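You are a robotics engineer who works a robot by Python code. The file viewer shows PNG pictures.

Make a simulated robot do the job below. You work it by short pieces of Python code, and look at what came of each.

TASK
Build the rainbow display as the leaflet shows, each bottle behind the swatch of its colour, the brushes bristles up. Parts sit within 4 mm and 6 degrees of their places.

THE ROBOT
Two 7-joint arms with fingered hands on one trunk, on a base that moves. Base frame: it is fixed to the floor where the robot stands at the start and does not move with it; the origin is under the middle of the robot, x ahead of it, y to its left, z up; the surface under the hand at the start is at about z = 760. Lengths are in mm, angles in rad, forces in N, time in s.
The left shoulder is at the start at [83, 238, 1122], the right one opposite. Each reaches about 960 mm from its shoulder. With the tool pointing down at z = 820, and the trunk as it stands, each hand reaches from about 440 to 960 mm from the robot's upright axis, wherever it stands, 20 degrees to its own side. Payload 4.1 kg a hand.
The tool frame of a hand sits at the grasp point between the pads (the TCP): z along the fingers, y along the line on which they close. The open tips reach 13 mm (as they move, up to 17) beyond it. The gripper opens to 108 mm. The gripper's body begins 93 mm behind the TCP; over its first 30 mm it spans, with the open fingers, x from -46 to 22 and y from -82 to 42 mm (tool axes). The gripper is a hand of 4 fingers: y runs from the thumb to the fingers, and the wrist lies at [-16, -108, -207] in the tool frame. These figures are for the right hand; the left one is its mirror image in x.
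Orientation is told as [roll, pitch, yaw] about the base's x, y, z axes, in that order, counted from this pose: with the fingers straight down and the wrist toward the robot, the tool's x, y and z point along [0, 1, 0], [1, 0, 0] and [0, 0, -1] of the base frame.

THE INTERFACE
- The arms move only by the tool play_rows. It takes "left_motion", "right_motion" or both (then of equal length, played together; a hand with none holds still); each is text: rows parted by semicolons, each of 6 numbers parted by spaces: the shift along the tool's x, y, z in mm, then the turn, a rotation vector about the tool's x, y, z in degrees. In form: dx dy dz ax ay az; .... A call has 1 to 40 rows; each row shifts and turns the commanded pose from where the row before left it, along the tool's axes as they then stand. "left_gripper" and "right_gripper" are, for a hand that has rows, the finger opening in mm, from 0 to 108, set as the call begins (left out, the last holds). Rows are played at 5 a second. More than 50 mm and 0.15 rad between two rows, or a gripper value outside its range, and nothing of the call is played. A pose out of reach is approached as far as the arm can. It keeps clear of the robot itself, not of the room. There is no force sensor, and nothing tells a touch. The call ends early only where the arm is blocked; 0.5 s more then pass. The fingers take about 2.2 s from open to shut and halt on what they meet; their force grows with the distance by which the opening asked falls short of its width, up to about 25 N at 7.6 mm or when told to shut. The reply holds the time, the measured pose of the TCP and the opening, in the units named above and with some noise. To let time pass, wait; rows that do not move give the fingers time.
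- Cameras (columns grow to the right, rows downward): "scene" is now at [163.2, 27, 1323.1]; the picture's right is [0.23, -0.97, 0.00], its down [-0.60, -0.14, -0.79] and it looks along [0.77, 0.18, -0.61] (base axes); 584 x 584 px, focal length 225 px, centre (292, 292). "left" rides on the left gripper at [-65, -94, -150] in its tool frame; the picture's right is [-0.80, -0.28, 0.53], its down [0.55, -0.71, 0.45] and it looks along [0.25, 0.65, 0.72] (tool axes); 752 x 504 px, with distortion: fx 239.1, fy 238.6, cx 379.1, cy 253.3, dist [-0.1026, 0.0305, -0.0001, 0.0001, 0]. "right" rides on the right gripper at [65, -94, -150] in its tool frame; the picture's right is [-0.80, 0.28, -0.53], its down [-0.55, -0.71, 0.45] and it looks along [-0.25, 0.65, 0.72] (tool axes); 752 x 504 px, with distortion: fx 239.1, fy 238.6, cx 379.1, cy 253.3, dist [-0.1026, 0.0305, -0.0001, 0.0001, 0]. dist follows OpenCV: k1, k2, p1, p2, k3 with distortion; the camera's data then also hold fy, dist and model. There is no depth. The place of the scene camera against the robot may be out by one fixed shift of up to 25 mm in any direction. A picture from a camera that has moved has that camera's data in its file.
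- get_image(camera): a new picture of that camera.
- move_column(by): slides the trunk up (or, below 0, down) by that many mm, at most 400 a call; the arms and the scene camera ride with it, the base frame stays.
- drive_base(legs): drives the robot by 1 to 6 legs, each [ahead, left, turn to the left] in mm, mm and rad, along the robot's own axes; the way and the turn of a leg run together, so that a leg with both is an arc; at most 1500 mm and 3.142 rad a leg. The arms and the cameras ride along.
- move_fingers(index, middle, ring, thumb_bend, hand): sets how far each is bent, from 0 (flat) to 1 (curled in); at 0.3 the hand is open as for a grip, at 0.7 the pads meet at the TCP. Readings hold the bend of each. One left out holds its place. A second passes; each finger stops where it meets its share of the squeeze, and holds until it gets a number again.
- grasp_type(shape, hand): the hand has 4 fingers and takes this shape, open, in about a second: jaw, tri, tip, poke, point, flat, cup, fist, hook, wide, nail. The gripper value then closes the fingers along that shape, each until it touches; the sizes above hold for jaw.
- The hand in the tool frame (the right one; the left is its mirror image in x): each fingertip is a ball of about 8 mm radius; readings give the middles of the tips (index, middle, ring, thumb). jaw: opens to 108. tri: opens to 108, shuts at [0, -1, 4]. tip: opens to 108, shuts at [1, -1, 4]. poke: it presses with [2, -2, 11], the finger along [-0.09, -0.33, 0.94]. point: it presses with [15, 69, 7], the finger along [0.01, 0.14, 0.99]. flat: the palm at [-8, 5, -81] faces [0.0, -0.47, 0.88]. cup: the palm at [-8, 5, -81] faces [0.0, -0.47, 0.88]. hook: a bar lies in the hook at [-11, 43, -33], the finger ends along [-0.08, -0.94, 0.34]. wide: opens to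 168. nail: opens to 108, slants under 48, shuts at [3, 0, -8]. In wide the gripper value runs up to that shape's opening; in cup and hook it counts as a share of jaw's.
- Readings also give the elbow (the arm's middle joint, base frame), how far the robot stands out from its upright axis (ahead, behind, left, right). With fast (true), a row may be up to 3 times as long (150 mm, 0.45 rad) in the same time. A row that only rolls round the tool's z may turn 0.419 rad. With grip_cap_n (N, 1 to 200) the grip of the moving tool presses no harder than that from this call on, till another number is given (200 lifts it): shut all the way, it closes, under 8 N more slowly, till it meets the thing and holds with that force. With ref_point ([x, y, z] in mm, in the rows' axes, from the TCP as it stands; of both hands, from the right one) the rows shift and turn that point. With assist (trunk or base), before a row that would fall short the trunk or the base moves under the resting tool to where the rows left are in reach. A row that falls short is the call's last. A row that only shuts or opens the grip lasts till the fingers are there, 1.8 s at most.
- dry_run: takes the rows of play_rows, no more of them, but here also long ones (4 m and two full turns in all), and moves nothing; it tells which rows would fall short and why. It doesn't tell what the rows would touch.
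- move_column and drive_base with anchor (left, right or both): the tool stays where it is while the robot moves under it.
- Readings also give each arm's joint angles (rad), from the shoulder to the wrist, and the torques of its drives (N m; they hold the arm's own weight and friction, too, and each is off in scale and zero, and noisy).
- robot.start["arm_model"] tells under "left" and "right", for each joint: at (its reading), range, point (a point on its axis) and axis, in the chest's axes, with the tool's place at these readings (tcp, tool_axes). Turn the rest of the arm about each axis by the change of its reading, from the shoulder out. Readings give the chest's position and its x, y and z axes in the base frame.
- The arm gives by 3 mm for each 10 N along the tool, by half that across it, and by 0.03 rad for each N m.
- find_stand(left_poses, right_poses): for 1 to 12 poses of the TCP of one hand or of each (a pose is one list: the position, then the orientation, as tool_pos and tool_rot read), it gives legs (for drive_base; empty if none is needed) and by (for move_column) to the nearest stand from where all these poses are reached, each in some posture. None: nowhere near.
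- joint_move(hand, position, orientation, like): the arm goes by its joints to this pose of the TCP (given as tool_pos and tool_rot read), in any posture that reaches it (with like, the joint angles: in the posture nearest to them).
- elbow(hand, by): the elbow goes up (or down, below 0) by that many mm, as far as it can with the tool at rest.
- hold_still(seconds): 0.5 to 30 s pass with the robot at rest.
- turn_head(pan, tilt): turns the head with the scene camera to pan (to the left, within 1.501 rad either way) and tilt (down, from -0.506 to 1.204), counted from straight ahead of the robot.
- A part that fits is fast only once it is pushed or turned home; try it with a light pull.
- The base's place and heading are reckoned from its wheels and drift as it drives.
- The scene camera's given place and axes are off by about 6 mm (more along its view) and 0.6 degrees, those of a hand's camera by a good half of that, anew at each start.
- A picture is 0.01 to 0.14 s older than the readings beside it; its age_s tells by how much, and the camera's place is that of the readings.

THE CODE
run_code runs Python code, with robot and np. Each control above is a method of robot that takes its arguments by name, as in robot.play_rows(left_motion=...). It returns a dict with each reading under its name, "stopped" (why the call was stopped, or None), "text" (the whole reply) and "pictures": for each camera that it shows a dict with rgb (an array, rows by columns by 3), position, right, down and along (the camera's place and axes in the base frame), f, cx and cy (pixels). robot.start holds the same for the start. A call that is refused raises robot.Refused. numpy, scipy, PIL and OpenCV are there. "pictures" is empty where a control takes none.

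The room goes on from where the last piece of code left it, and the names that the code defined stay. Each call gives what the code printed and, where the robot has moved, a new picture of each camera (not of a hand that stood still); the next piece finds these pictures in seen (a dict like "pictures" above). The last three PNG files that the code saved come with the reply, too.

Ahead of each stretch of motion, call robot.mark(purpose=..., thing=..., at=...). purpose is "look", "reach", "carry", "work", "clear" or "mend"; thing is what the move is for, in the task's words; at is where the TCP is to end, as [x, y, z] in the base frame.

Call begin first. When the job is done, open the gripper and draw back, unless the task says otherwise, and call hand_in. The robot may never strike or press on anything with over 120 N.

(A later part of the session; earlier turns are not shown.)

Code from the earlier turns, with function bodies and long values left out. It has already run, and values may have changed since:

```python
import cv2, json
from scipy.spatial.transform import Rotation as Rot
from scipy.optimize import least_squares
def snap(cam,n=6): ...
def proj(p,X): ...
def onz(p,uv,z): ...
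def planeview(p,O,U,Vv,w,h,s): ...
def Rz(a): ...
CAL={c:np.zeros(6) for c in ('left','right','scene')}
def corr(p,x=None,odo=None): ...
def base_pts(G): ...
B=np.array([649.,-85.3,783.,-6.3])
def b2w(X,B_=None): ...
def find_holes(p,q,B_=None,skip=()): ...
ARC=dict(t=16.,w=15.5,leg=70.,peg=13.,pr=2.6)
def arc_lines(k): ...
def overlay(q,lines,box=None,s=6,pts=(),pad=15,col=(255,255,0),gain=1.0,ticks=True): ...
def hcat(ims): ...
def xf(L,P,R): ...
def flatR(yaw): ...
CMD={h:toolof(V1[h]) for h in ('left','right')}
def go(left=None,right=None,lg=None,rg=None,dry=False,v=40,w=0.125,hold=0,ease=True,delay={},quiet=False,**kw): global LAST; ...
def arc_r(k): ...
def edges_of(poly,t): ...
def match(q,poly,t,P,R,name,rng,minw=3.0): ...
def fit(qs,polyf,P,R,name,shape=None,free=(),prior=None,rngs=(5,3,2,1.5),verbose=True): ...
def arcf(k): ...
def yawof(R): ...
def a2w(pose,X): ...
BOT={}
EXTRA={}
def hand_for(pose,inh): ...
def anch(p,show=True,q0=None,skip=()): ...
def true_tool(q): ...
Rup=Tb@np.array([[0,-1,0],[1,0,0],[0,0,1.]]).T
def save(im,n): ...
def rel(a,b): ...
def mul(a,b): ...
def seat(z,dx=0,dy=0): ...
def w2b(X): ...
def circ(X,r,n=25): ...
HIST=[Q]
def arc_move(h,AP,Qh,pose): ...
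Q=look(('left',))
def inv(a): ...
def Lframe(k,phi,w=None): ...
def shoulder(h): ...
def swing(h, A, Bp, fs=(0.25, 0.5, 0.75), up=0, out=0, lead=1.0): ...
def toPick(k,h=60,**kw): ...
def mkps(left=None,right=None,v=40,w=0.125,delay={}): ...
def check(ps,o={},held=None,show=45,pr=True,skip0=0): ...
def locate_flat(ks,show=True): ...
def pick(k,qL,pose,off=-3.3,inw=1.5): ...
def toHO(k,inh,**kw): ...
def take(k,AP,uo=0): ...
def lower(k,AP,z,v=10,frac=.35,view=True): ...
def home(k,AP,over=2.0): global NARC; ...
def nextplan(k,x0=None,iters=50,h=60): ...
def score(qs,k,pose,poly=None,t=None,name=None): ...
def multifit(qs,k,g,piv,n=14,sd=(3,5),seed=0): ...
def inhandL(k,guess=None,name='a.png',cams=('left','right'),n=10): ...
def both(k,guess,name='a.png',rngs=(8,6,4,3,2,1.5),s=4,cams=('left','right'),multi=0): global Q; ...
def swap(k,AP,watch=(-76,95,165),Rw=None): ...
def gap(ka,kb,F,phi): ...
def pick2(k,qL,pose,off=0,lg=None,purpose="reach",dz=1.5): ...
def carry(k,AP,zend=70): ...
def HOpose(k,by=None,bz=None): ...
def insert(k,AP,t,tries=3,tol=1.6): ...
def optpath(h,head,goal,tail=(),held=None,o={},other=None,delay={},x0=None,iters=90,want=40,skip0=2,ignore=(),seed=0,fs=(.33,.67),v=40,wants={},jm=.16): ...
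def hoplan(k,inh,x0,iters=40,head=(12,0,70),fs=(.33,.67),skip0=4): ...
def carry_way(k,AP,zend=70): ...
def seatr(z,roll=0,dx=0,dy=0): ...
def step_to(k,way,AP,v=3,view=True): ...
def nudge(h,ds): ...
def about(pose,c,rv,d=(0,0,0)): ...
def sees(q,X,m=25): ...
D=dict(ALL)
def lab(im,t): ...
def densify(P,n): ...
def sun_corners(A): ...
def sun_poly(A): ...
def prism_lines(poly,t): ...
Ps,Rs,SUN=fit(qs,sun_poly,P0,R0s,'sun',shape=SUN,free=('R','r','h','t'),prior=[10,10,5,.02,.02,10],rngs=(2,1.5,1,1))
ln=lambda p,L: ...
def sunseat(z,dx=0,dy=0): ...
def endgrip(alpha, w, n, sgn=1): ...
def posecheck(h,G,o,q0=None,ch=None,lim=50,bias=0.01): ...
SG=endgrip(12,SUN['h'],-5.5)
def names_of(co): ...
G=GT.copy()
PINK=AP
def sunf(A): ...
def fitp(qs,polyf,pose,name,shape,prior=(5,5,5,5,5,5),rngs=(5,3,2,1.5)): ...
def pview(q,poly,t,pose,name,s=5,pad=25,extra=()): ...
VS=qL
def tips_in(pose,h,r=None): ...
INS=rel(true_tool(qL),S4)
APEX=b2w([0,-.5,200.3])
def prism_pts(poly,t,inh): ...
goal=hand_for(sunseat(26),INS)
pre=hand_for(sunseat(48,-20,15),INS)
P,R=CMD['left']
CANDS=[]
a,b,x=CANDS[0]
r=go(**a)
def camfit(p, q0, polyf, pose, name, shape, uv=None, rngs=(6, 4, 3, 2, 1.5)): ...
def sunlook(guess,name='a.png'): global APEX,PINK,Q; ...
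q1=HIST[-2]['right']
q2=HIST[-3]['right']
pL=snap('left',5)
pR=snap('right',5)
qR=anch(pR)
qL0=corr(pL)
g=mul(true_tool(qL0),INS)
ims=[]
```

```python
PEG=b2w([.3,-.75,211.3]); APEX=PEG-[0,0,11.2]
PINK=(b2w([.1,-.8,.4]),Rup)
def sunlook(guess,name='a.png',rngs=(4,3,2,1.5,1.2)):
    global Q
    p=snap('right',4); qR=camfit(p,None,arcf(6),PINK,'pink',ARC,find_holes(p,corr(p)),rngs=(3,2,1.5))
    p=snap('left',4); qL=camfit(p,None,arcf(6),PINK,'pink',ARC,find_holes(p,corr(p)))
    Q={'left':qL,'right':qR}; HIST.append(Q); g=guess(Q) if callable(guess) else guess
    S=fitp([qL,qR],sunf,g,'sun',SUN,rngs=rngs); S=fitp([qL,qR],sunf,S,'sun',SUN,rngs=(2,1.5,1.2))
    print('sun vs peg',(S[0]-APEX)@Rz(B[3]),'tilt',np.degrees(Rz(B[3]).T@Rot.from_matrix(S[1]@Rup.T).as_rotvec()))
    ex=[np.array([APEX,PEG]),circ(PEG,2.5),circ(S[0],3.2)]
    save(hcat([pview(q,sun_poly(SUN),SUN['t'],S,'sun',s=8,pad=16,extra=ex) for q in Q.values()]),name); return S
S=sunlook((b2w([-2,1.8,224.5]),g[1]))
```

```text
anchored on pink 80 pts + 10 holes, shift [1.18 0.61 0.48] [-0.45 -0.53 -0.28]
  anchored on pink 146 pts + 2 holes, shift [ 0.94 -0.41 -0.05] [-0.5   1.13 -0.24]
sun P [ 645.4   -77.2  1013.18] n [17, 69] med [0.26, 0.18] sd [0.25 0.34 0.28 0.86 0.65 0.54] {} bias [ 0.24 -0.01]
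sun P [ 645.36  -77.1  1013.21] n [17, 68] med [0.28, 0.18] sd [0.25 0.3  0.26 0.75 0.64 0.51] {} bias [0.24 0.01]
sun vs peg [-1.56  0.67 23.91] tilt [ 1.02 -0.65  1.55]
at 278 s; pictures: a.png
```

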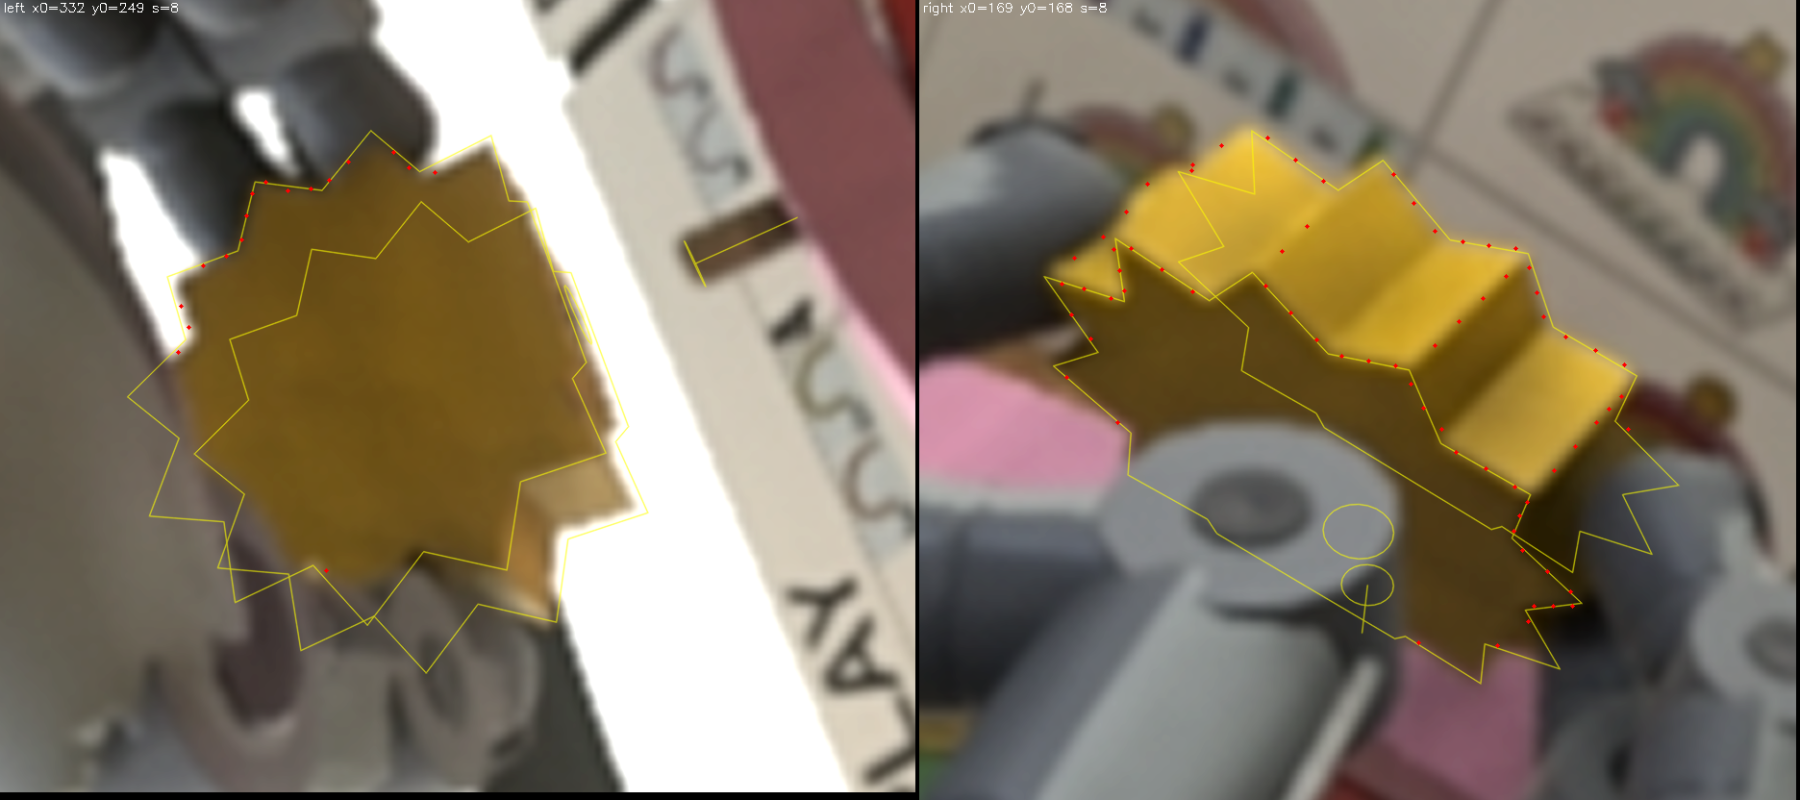

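```python
def sunstep(S,poses,v=4):
    inh=rel(true_tool(Q['left']),S)
    r=go(left=[arc_move('left',S,Q['left'],p) for p in poses],v=v); print(r['left_joint torques'],r['left_fingertips'])
    return sunlook(lambda Q: mul(true_tool(Q['left']),inh))
robot.mark(purpose="work",thing="sun",at=mul(sunseat(0),SG)[0].tolist())
S=sunstep(S,[sunseat(18),sunseat(13.2)])
```

```text
left t 279.9 pos [ 641.3  -77.9 1025. ] err [ 0.34 -2.55 -0.21] rot err [ 0.35 -0.08  0.43] w 40.7 elbow [519.6, 367.1, 966.6] q [ 0.83  0.24 -1.34  2.01 -0.48 -1.17 -0.12]
[16.68, -1.72, 8.66, 6.13, -1.22, 0.42, 0.04] [[-9.0, 28.5, 4.6], [7.7, 29.9, 3.9], [26.6, -3.1, -70.9], [2.1, -30.0, 3.0]]
  anchored on pink 75 pts + 10 holes, shift [ 0.89  0.71 -0.02] [-0.21  1.7   2.89]
  anchored on pink 131 pts + 2 holes, shift [-0.27  0.27  0.79] [ 2.81  0.5  -3.04]
sun P [ 647.57  -79.11 1003.11] n [18, 66] med [0.18, 0.15] sd [0.24 0.23 0.18 0.58 0.67 0.52] {} bias [0.46 0.04]
sun P [ 647.57  -79.1  1003.11] n [18, 66] med [0.18, 0.15] sd [0.24 0.23 0.18 0.58 0.67 0.52] {} bias [0.47 0.05]
sun vs peg [ 0.88 -1.06 13.81] tilt [ 0.36 -0.29  0.15]
at 280 s; pictures: scene, left, a.png
```

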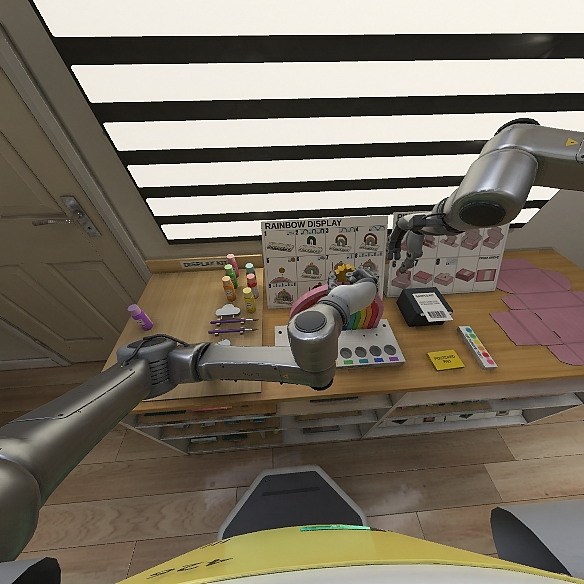

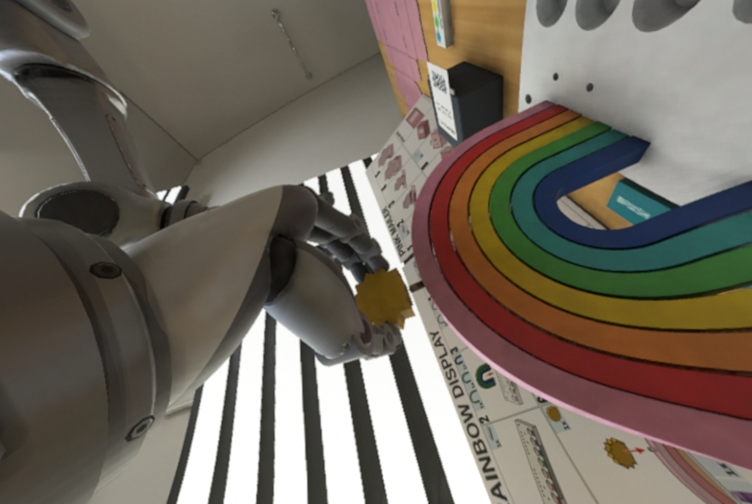

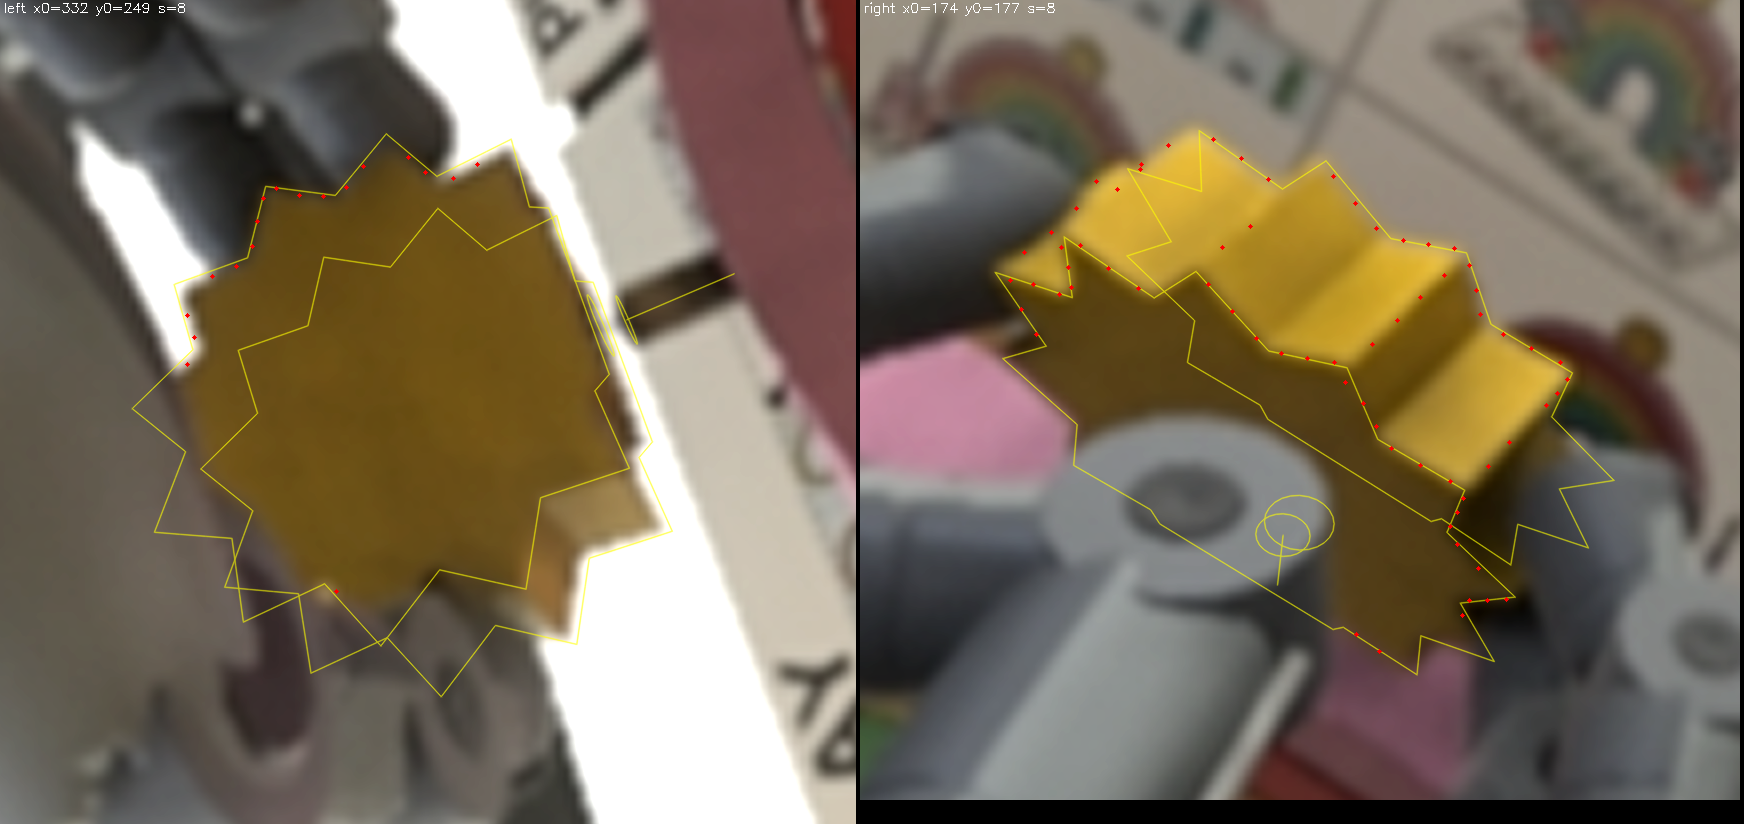

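```python
S=sunstep(S,[sunseat(12.6,.25,-.3),sunseat(8,.25,-.3)],v=2)
```

```text
left t 281.6 pos [ 641.9  -75.9 1019.2] err [ 1.35 -1.52 -0.22] rot err [ 0.33 -0.37  0.52] w 40.6 elbow [515.5, 372.3, 966.0] q [ 0.82  0.25 -1.34  2.01 -0.5  -1.15 -0.11]
[17.2, -1.88, 8.45, 6.38, -1.2, 0.34, 0.07] [[-9.0, 28.5, 4.6], [7.7, 29.9, 3.9], [26.6, -3.1, -70.9], [2.1, -30.0, 3.0]]
  anchored on pink 80 pts + 11 holes, shift [-0.94 -2.01 -0.27] [ 4.17 -0.88  8.32]
  anchored on pink 126 pts + 2 holes, shift [ 0.61 -1.98  0.39] [ 4.77 -5.04  2.75]
sun P [647.25 -78.38 997.84] n [18, 68] med [0.18, 0.17] sd [0.31 0.32 0.21 0.8  0.83 0.57] {} bias [ 0.64 -0.01]
sun P [647.28 -78.37 997.84] n [18, 69] med [0.18, 0.17] sd [0.31 0.34 0.21 0.84 0.83 0.57] {} bias [ 0.64 -0.  ]
sun vs peg [ 0.5  -0.38  8.54] tilt [ 0.67 -0.16  0.21]
at 282 s; pictures: scene, left, a.png
```

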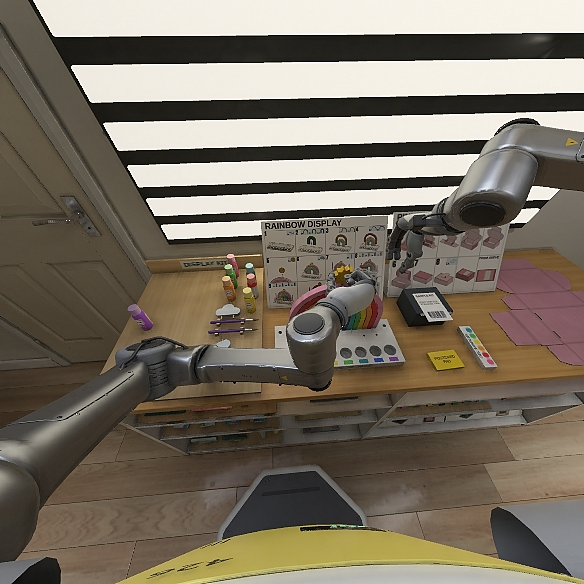

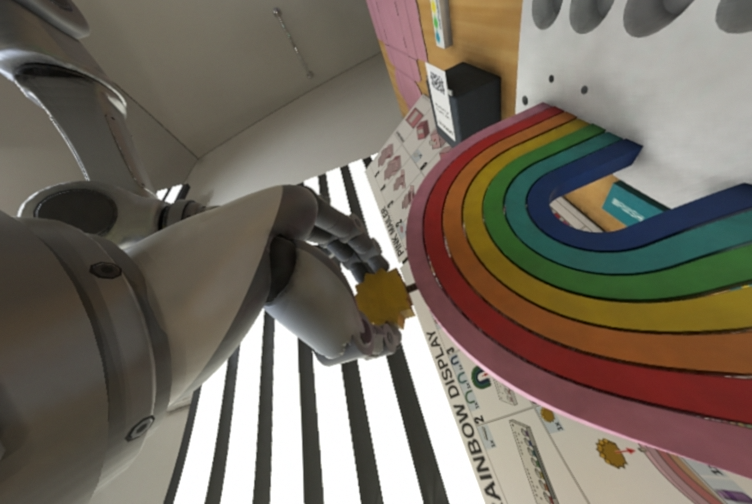

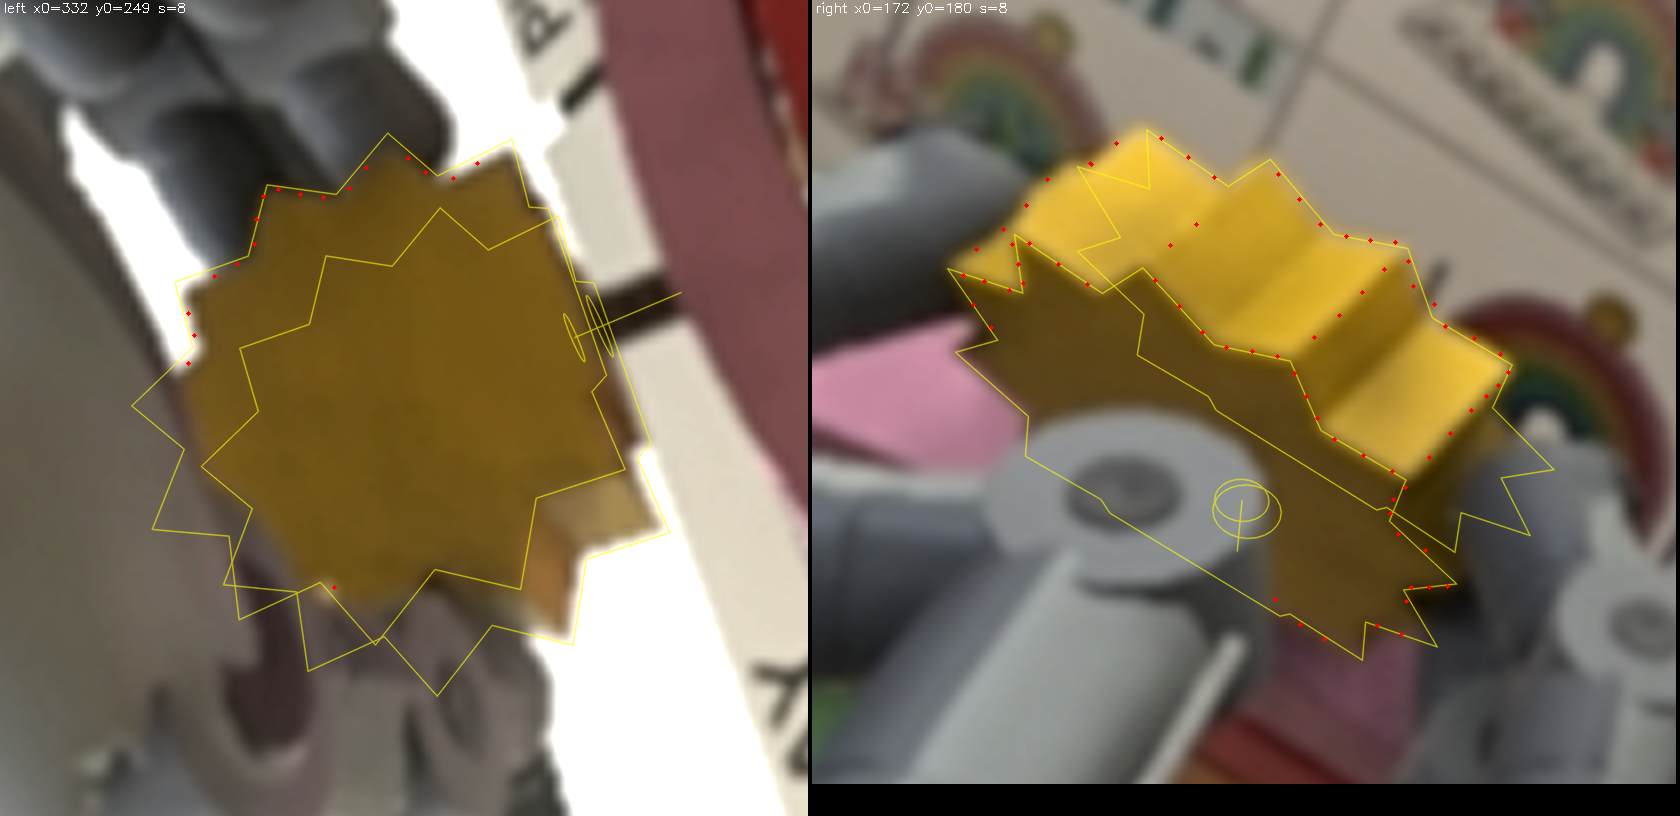

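```python
S=sunstep(S,[sunseat(4,.3,-.2),sunseat(-.9,.3,-.2)],v=3)
```

```text
left t 283.3 pos [ 642.   -77.1 1010.5] err [ 1.53 -3.18  0.51] rot err [ 0.14 -0.39  0.15] w 40.6 elbow [506.9, 375.7, 957.3] q [ 0.79  0.25 -1.34  1.99 -0.52 -1.11 -0.09]
[15.01, -1.32, 6.25, 5.43, -0.18, 0.08, 0.27] [[-9.0, 28.5, 4.6], [7.7, 29.9, 3.9], [26.6, -3.1, -70.9], [2.1, -30.0, 3.0]]
  anchored on pink 93 pts + 10 holes, shift [ 0.92 -2.27 -0.91] [ 0.08 -2.55  8.21]
  anchored on pink 120 pts + 2 holes, shift [ 1.68 -0.13  0.74] [ 1.68 -1.65  0.59]
sun P [646.59 -78.47 990.12] n [15, 74] med [0.17, 0.16] sd [0.24 0.32 0.24 0.8  0.61 0.54] {} bias [0.67 0.09]
sun P [646.53 -78.47 990.16] n [13, 76] med [0.25, 0.17] sd [0.25 0.32 0.27 0.8  0.62 0.54] {} bias [0.65 0.1 ]
sun vs peg [-0.23 -0.56  0.86] tilt [ 0.93 -0.67  0.02]
at 283 s; pictures: scene, left, a.png
```

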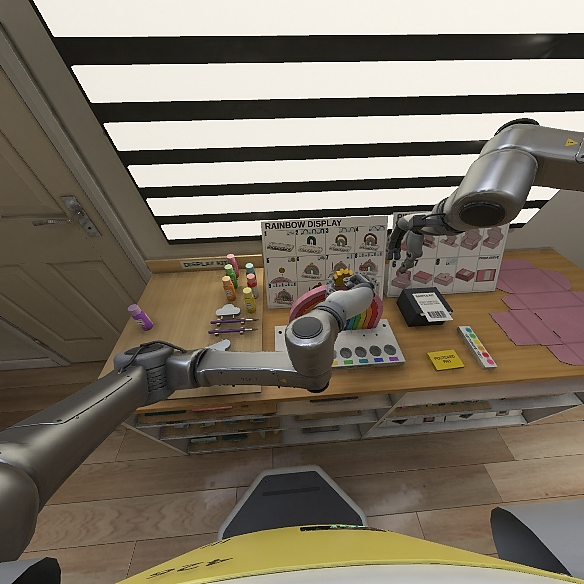

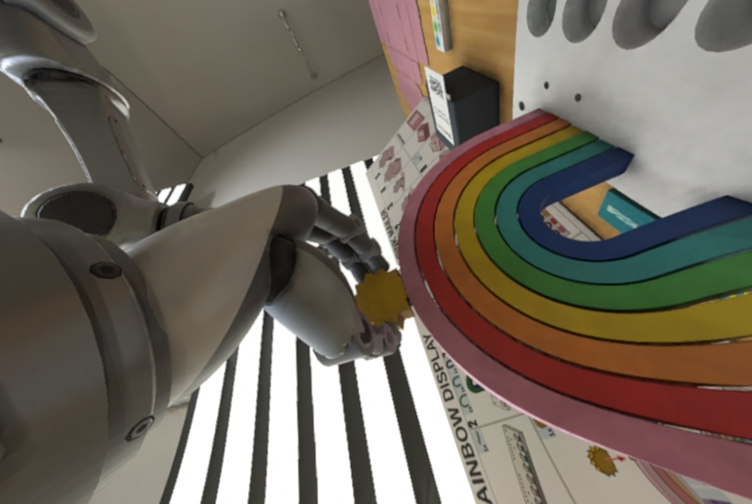

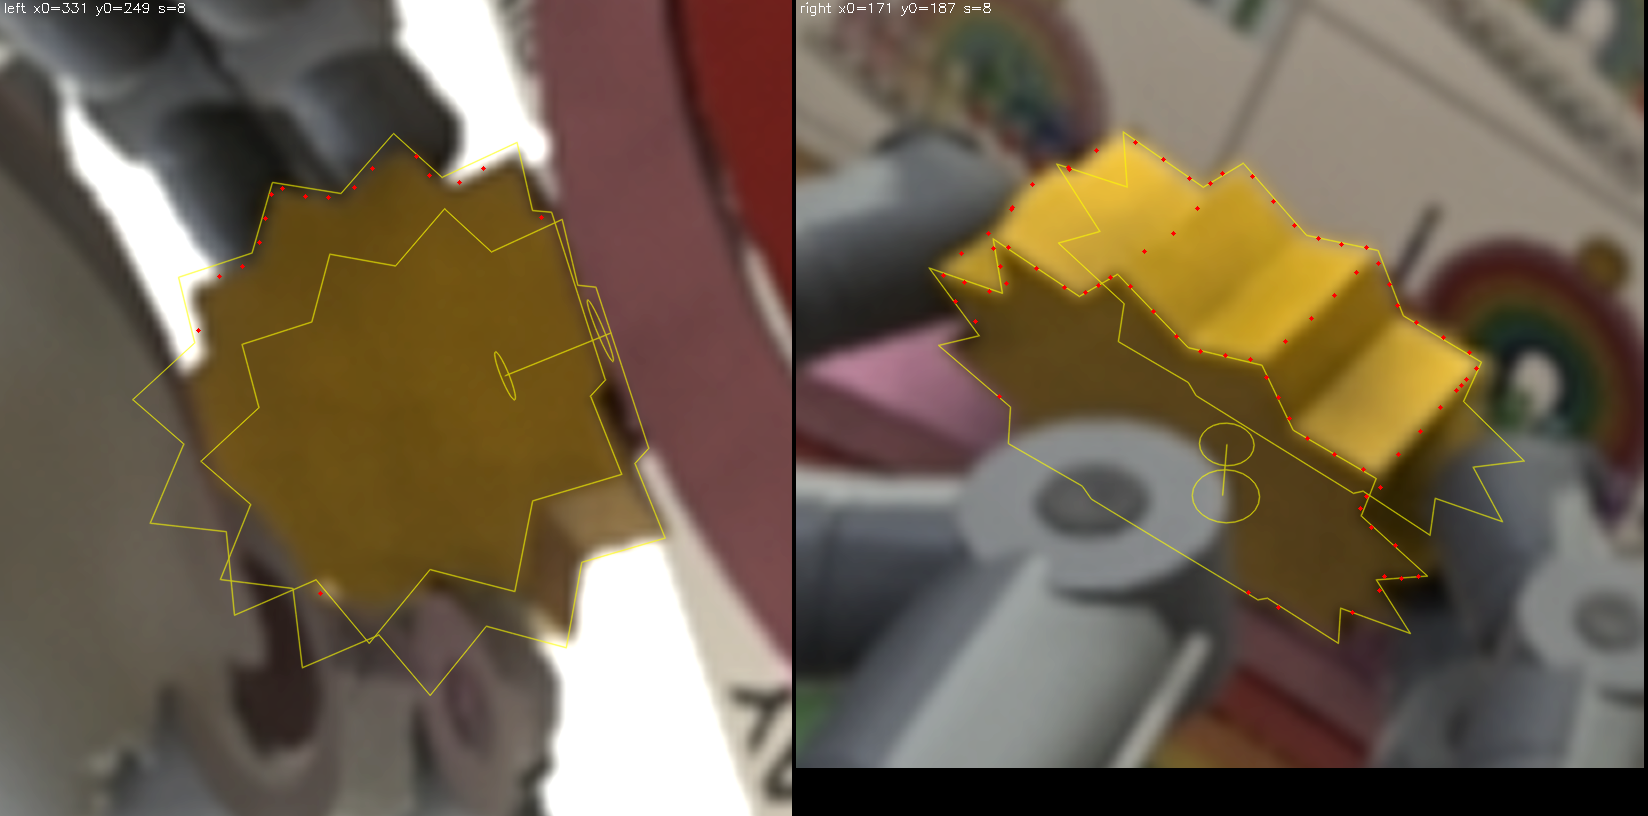

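```python
robot.mark(purpose="clear",thing="sun",at=(CMD['left'][0]+Rz(B[3])@[-50,0,10]).tolist())
r=go(left=[],lg=66); print(r['left_fingertips'])
S=sunlook(S)
```

```text
left t 284.8 pos [ 641.8  -76.8 1009.6] err [ 1.33 -2.88 -0.39] rot err [ 0.17 -0.17  0.31] w 65.4 elbow [511.4, 377.1, 957.0] q [ 0.79  0.26 -1.34  1.99 -0.52 -1.11 -0.08]
[[-9.3, 41.7, 3.8], [9.0, 40.9, 3.7], [27.6, -6.6, -59.8], [4.2, -40.8, 3.7]]
  anchored on pink 78 pts + 12 holes, shift [ 0.14 -2.02 -0.11] [ 2.41 -2.55  6.91]
  anchored on pink 120 pts + 2 holes, shift [ 1.76 -1.43  0.82] [ 5.19 -2.96  2.38]
sun P [646.72 -77.81 990.  ] n [15, 89] med [0.21, 0.15] sd [0.22 0.18 0.22 0.49 0.62 0.47] {} bias [0.62 0.01]
sun P [646.72 -77.84 989.99] n [15, 91] med [0.23, 0.15] sd [0.21 0.17 0.22 0.47 0.61 0.47] {} bias [0.63 0.02]
sun vs peg [-0.11  0.09  0.69] tilt [ 0.97 -0.96  0.41]
at 285 s; pictures: scene, left, a.png
```

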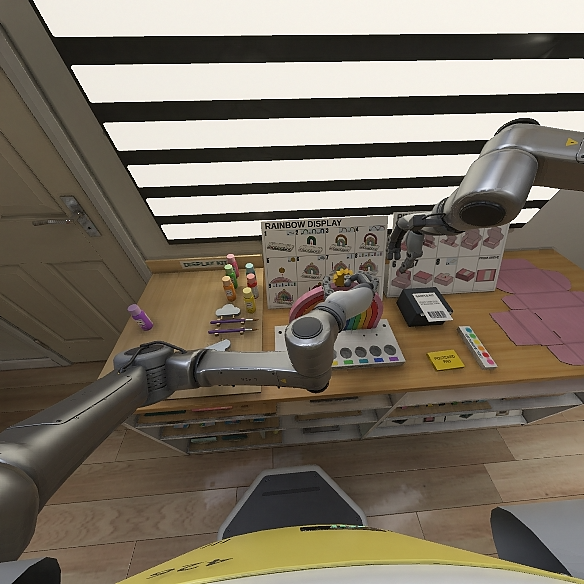

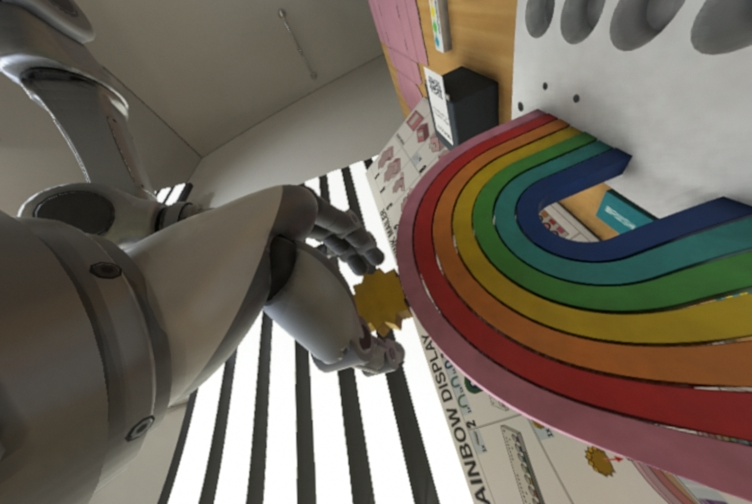

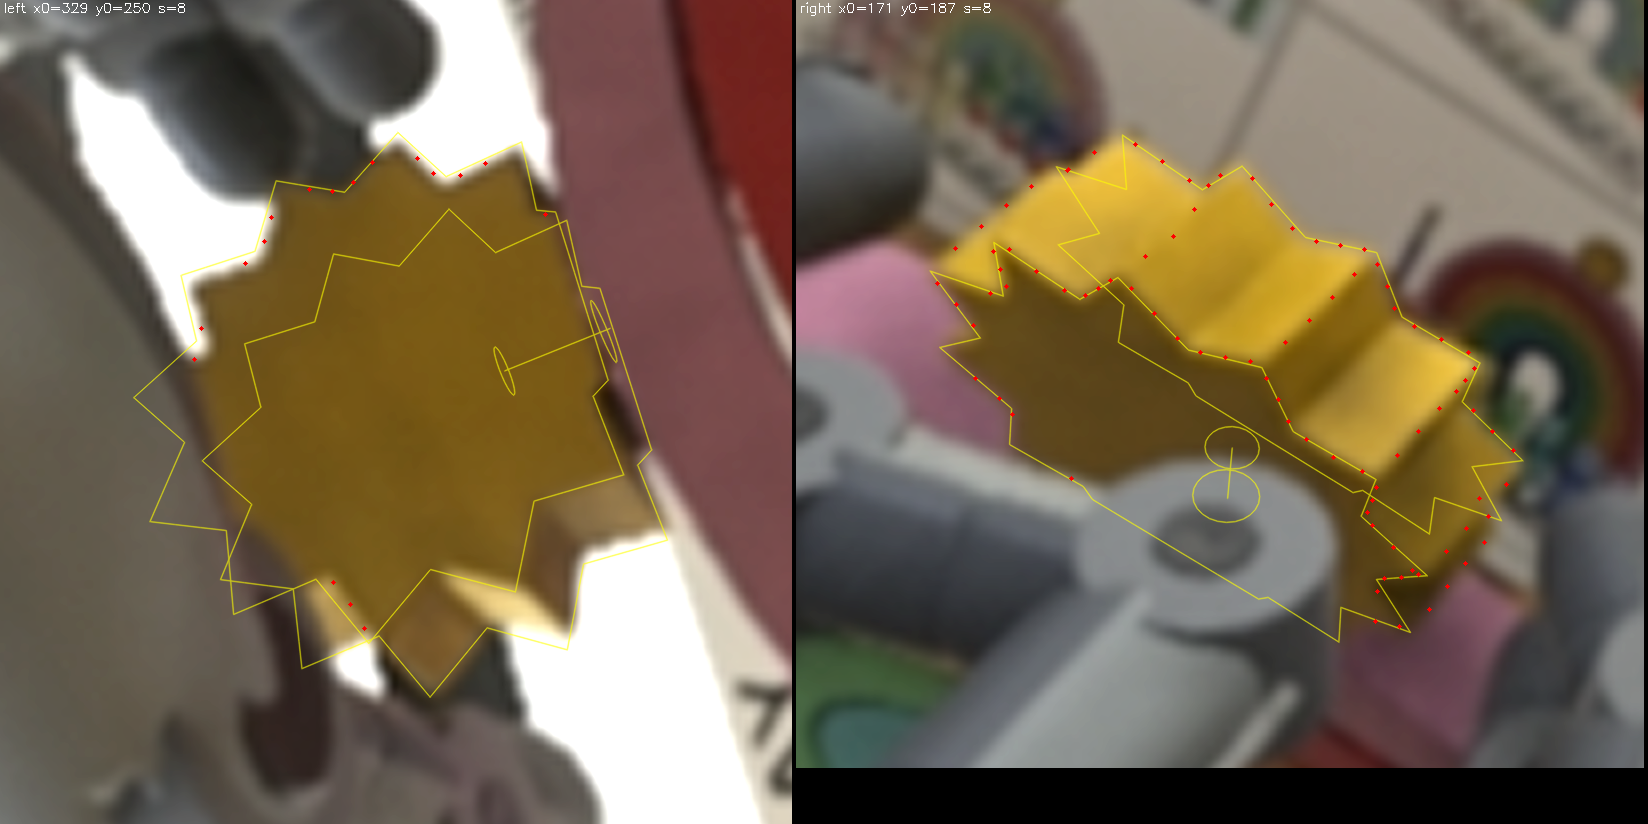

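```python
EXTRA['sun']=((-9,-28,200),(9,28,248))
VW=dict(D); VW['VS']=VS
def bview(q,bx0,bx1,by0,by1,z,s,grid=20):
    Rb=Rz(B[3]); O=b2w([bx1,by1,z-B[2]]); im=np.ascontiguousarray(planeview(q,O,-Rb[:,1],-Rb[:,0],by1-by0,bx1-bx0,s)); ov=im.copy()
    for x in range(int(np.ceil(bx0/grid))*grid,int(bx1)+1,grid):
        r_=int((bx1-x)*s); cv2.line(ov,(0,r_),(im.shape[1],r_),(0,255,255),1)
        for i_ in (im,ov): cv2.putText(i_,str(x),(2,r_-2),0,0.4,(255,255,255),1)
    for y in range(int(np.ceil(by0/grid))*grid,int(by1)+1,grid):
        c_=int((by1-y)*s); cv2.line(ov,(c_,0),(c_,im.shape[0]),(0,255,255),1)
        for i_ in (im,ov): cv2.putText(i_,str(y),(c_+2,12),0,0.4,(255,255,255),1)
    return cv2.addWeighted(im,0.75,ov,0.25,0)
print({k:w2b(np.array(v,float)).round(0).tolist() for k,v in BOT.items()})
save(hcat([bview(VW[n],-110,220,210,450,783,3.6) for n in ('H10r','V1l')]),'a.png')
save(hcat([bview(VW[n],-110,220,210,450,783,3.6) for n in ('VS','V2l')]),'p.png')
```

```text
{'purple': [67.0, 605.0, 85.0], 'blue': [-115.0, 354.0, 85.0], 'orange': [174.0, 341.0, 85.0], 'green': [232.0, 343.0, 85.0], 'pink': [295.0, 343.0, 85.0], 'teal': [232.0, 269.0, 85.0], 'red': [178.0, 262.0, 85.0], 'yellow': [113.0, 268.0, 85.0]}
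at 285 s; pictures: a.png, p.png
```

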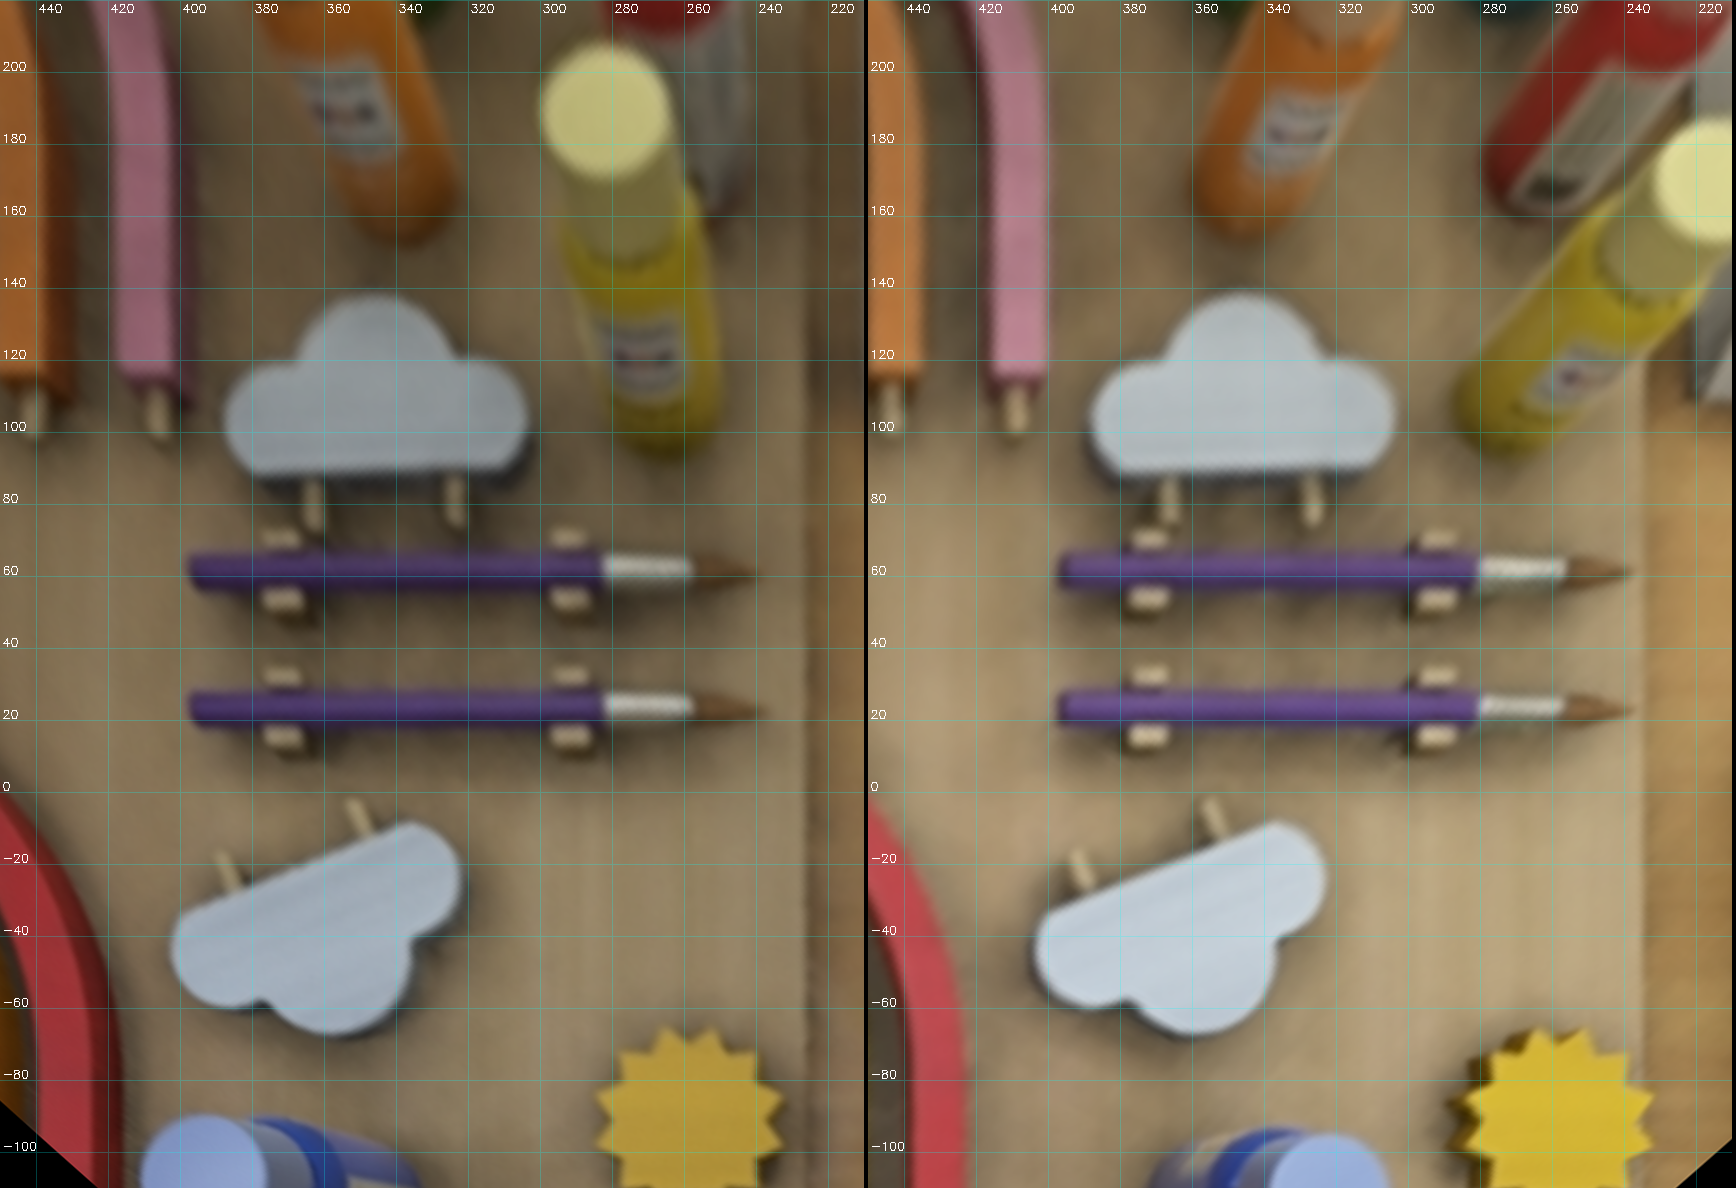

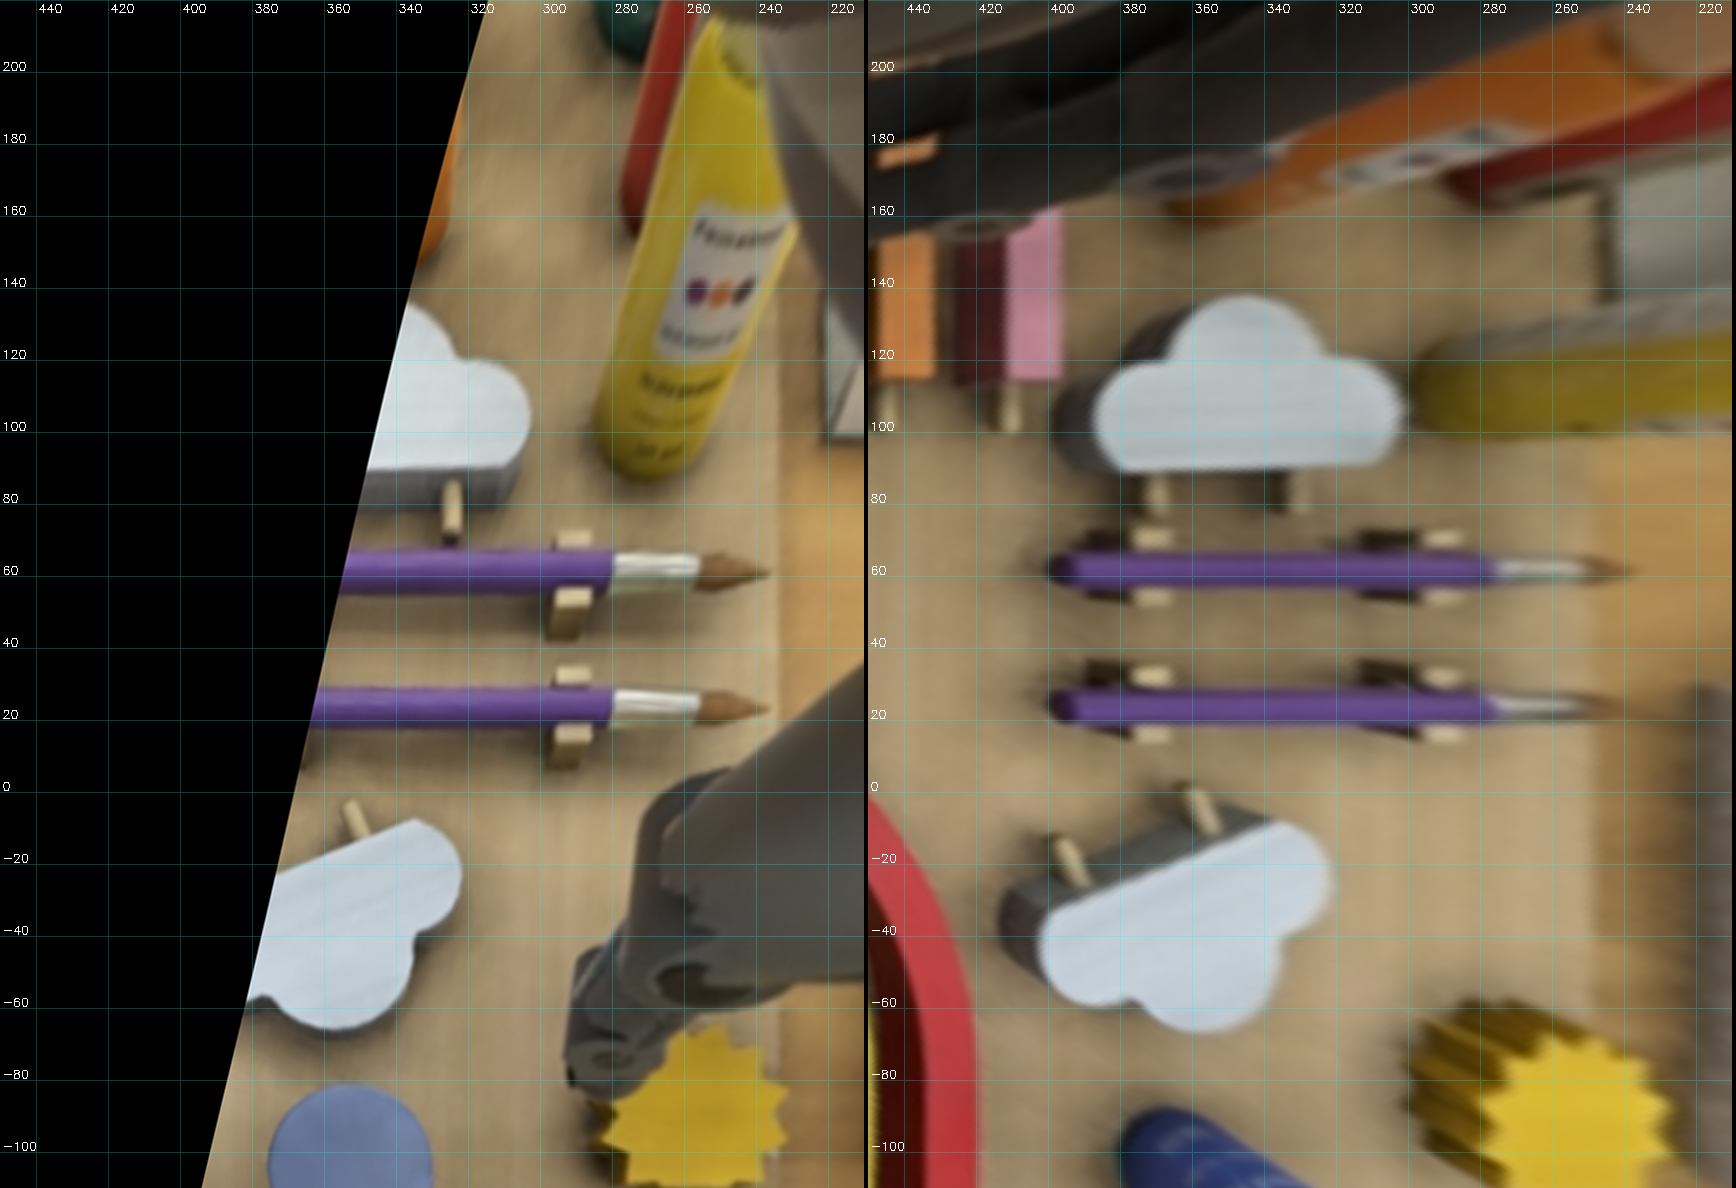

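```python
def cloud_poly(A):
    a,b,r1,h,r2=A['a'],A['b'],A['r1'],A['h'],A['r2']
    c1=np.array([a,b]); c2=np.array([0,h]); d=np.linalg.norm(c1-c2); e=(c2-c1)/d
    l=(r1**2-r2**2+d*d)/(2*d); N=c1+e*l+np.array([e[1],-e[0]])*np.sqrt(max(r1*r1-l*l,0))
    t0=-np.arcsin(min(1,b/r1)); t1=np.arctan2(*(N-c1)[::-1]); t2=np.arctan2(*(N-c2)[::-1])
    th=np.linspace(t0,t1,17)[:-1]; side=c1+r1*np.c_[np.cos(th),np.sin(th)]
    th=np.linspace(t2,np.pi-t2,23); mid=c2+r2*np.c_[np.cos(th),np.sin(th)]
    x0=side[0,0]; bot=np.c_[np.linspace(-x0,x0,21)[1:-1],np.zeros(19)]
    return np.vstack([side,mid,side[::-1]*[-1,1],bot])
CL=dict(t=14.,a=25.5,b=14.,r1=16.5,h=26.,r2=22.)
CA0=(b2w([89.5,345.5,776-B[2]]),flatR(B[3]+1.3)); CB0=(b2w([-20.5,367,776-B[2]]),flatR(B[3]+201))
qs=[VW[n] for n in ('H10r','H18r','V1l','V2l','VS')]
Pb,Rb_,CL=fit(qs,cloud_poly,*CB0,'cloud',shape=CL,free=('a','b','r1','h','r2','t'),prior=[10,10,5,.02,.02,10],rngs=(3,2,1.5,1)); CB=(Pb,flatR(yawof(Rb_)))
qs2=[VW[n] for n in ('H10r','H18r','V1l','V2l','qL')]
Pa,Ra_,CL2=fit(qs2,cloud_poly,*CA0,'cloud',shape=CL,free=('a','b','r1','h','r2','t'),prior=[10,10,5,.02,.02,10],rngs=(3,2,1.5,1)); CA=(Pa,flatR(yawof(Ra_)))
print(w2b(CA[0]),yawof(CA[1])-B[3],w2b(CB[0]),yawof(CB[1])-B[3])
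def pegl(pose,L=14.3): return [np.array([a2w(pose,[s*20,0,0]),a2w(pose,[s*20,0,-L])]) for s in (-1,1)]
save(hcat([pview(q_,cloud_poly(CL),CL['t'],CB,'cloud',s=7,pad=8,extra=pegl(CB)) for q_ in (VW['VS'],VW['V2l'])]+[pview(VW['qL'],cloud_poly(CL2),CL2['t'],CA,'cloud',s=5,pad=8,extra=pegl(CA))]),'a.png')
```

```text
cloud P [668.77 290.85 775.12] n [44, 48, 50, 42, 17] med [0.04, 0.06, 0.09, 0.21, 0.07] sd [0.19 0.11 0.42 0.05 0.05 0.28] {'a': 26.04, 'b': 14.11, 'r1': 15.93, 'h': 25.44, 'r2': 22.38, 't': 13.99} bias [-0.01 -0.01 -0.02 -0.85 -0.62]
Traceback (most recent call last):
  File "code142", line 15, in <module>
    Pa,Ra_,CL2=fit(qs2,cloud_poly,*CA0,'cloud',shape=CL,free=('a','b','r1','h','r2','t'),prior=[10,10,5,.02,.02,10],rngs=(3,2,1.5,1)); CA=(Pa,flatR(yawof(Ra_)))
               ~~~^^^^^^^^^^^^^^^^^^^^^^^^^^^^^^^^^^^^^^^^^^^^^^^^^^^^^^^^^^^^^^^^^^^^^^^^^^^^^^^^^^^^^^^^^^^^^^^^^^^^^^^^^^^^^^^^^^^
  File "code19", line 69, in fit
    r=least_squares(res,np.zeros(6+len(free)+len(qs)),loss='cauchy',f_scale=max(.3,rng/6)); o=res(r.x,True); P,R,A=un(r.x)
  File "code19", line 65, in res
    o=[((proj(q,X[I])-m)*n).sum(1)+np.where(cr,0,x[6+len(free)+i]) for i,(q,(I,m,n,cr)) in enumerate(zip(qs,M))]
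                ~^^^
IndexError: index 152 is out of bounds for axis 0 with size 148
at 285 s; pictures: none, as the robot has not moved
```

```python
CL=dict(t=14.,a=26.,b=14.,r1=16.,h=25.5,r2=22.4)
print(len(edges_of(cloud_poly(CL),14)[0]),len(cloud_poly(CL)))
CB=fitp(qs,cloud_poly,CB,'cloud',CL,prior=(10,10,5,.02,.02,10),rngs=(2,1.5,1)); CB=(CB[0],flatR(yawof(CB[1])))
CA=fitp(qs2,cloud_poly,CA0,'cloud',CL,prior=(10,10,5,.02,.02,10),rngs=(3,2,1.5,1)); CA=(CA[0],flatR(yawof(CA[1])))
print(w2b(CA[0]),yawof(CA[1])-B[3],w2b(CB[0]),yawof(CB[1])-B[3])
def pegl(pose,L=14.3): return [np.array([a2w(pose,[s*20,0,0]),a2w(pose,[s*20,0,-L])]) for s in (-1,1)]
save(hcat([pview(q_,cloud_poly(CL),CL['t'],CB,'cloud',s=6,pad=8,extra=pegl(CB)) for q_ in (VW['VS'],VW['V2l'])]+[pview(VW['V2l'],cloud_poly(CL),CL['t'],CA,'cloud',s=6,pad=8,extra=pegl(CA))]),'a.png')
```

```text
148 74
cloud P [668.78 290.87 775.07] n [43, 47, 49, 40, 15] med [0.05, 0.08, 0.1, 0.2, 0.07] sd [0.08 0.11 0.32 0.05 0.05 0.29] {} bias [ 0.01  0.01 -0.01 -0.86 -0.63]
cloud P [775.82 255.36 776.82] n [37, 35, 20, 40, 2] med [0.06, 0.07, 0.08, 0.09, 0.58] sd [0.12 0.14 0.24 0.05 0.05 0.49] {} bias [ 0.22  0.22  0.08  0.01 -0.  ]
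[ 89.8  345.25 -12.38] 1.5326467141719453 [-20.63 368.12 -14.13] -157.95085968587054
at 285 s; pictures: a.png
```

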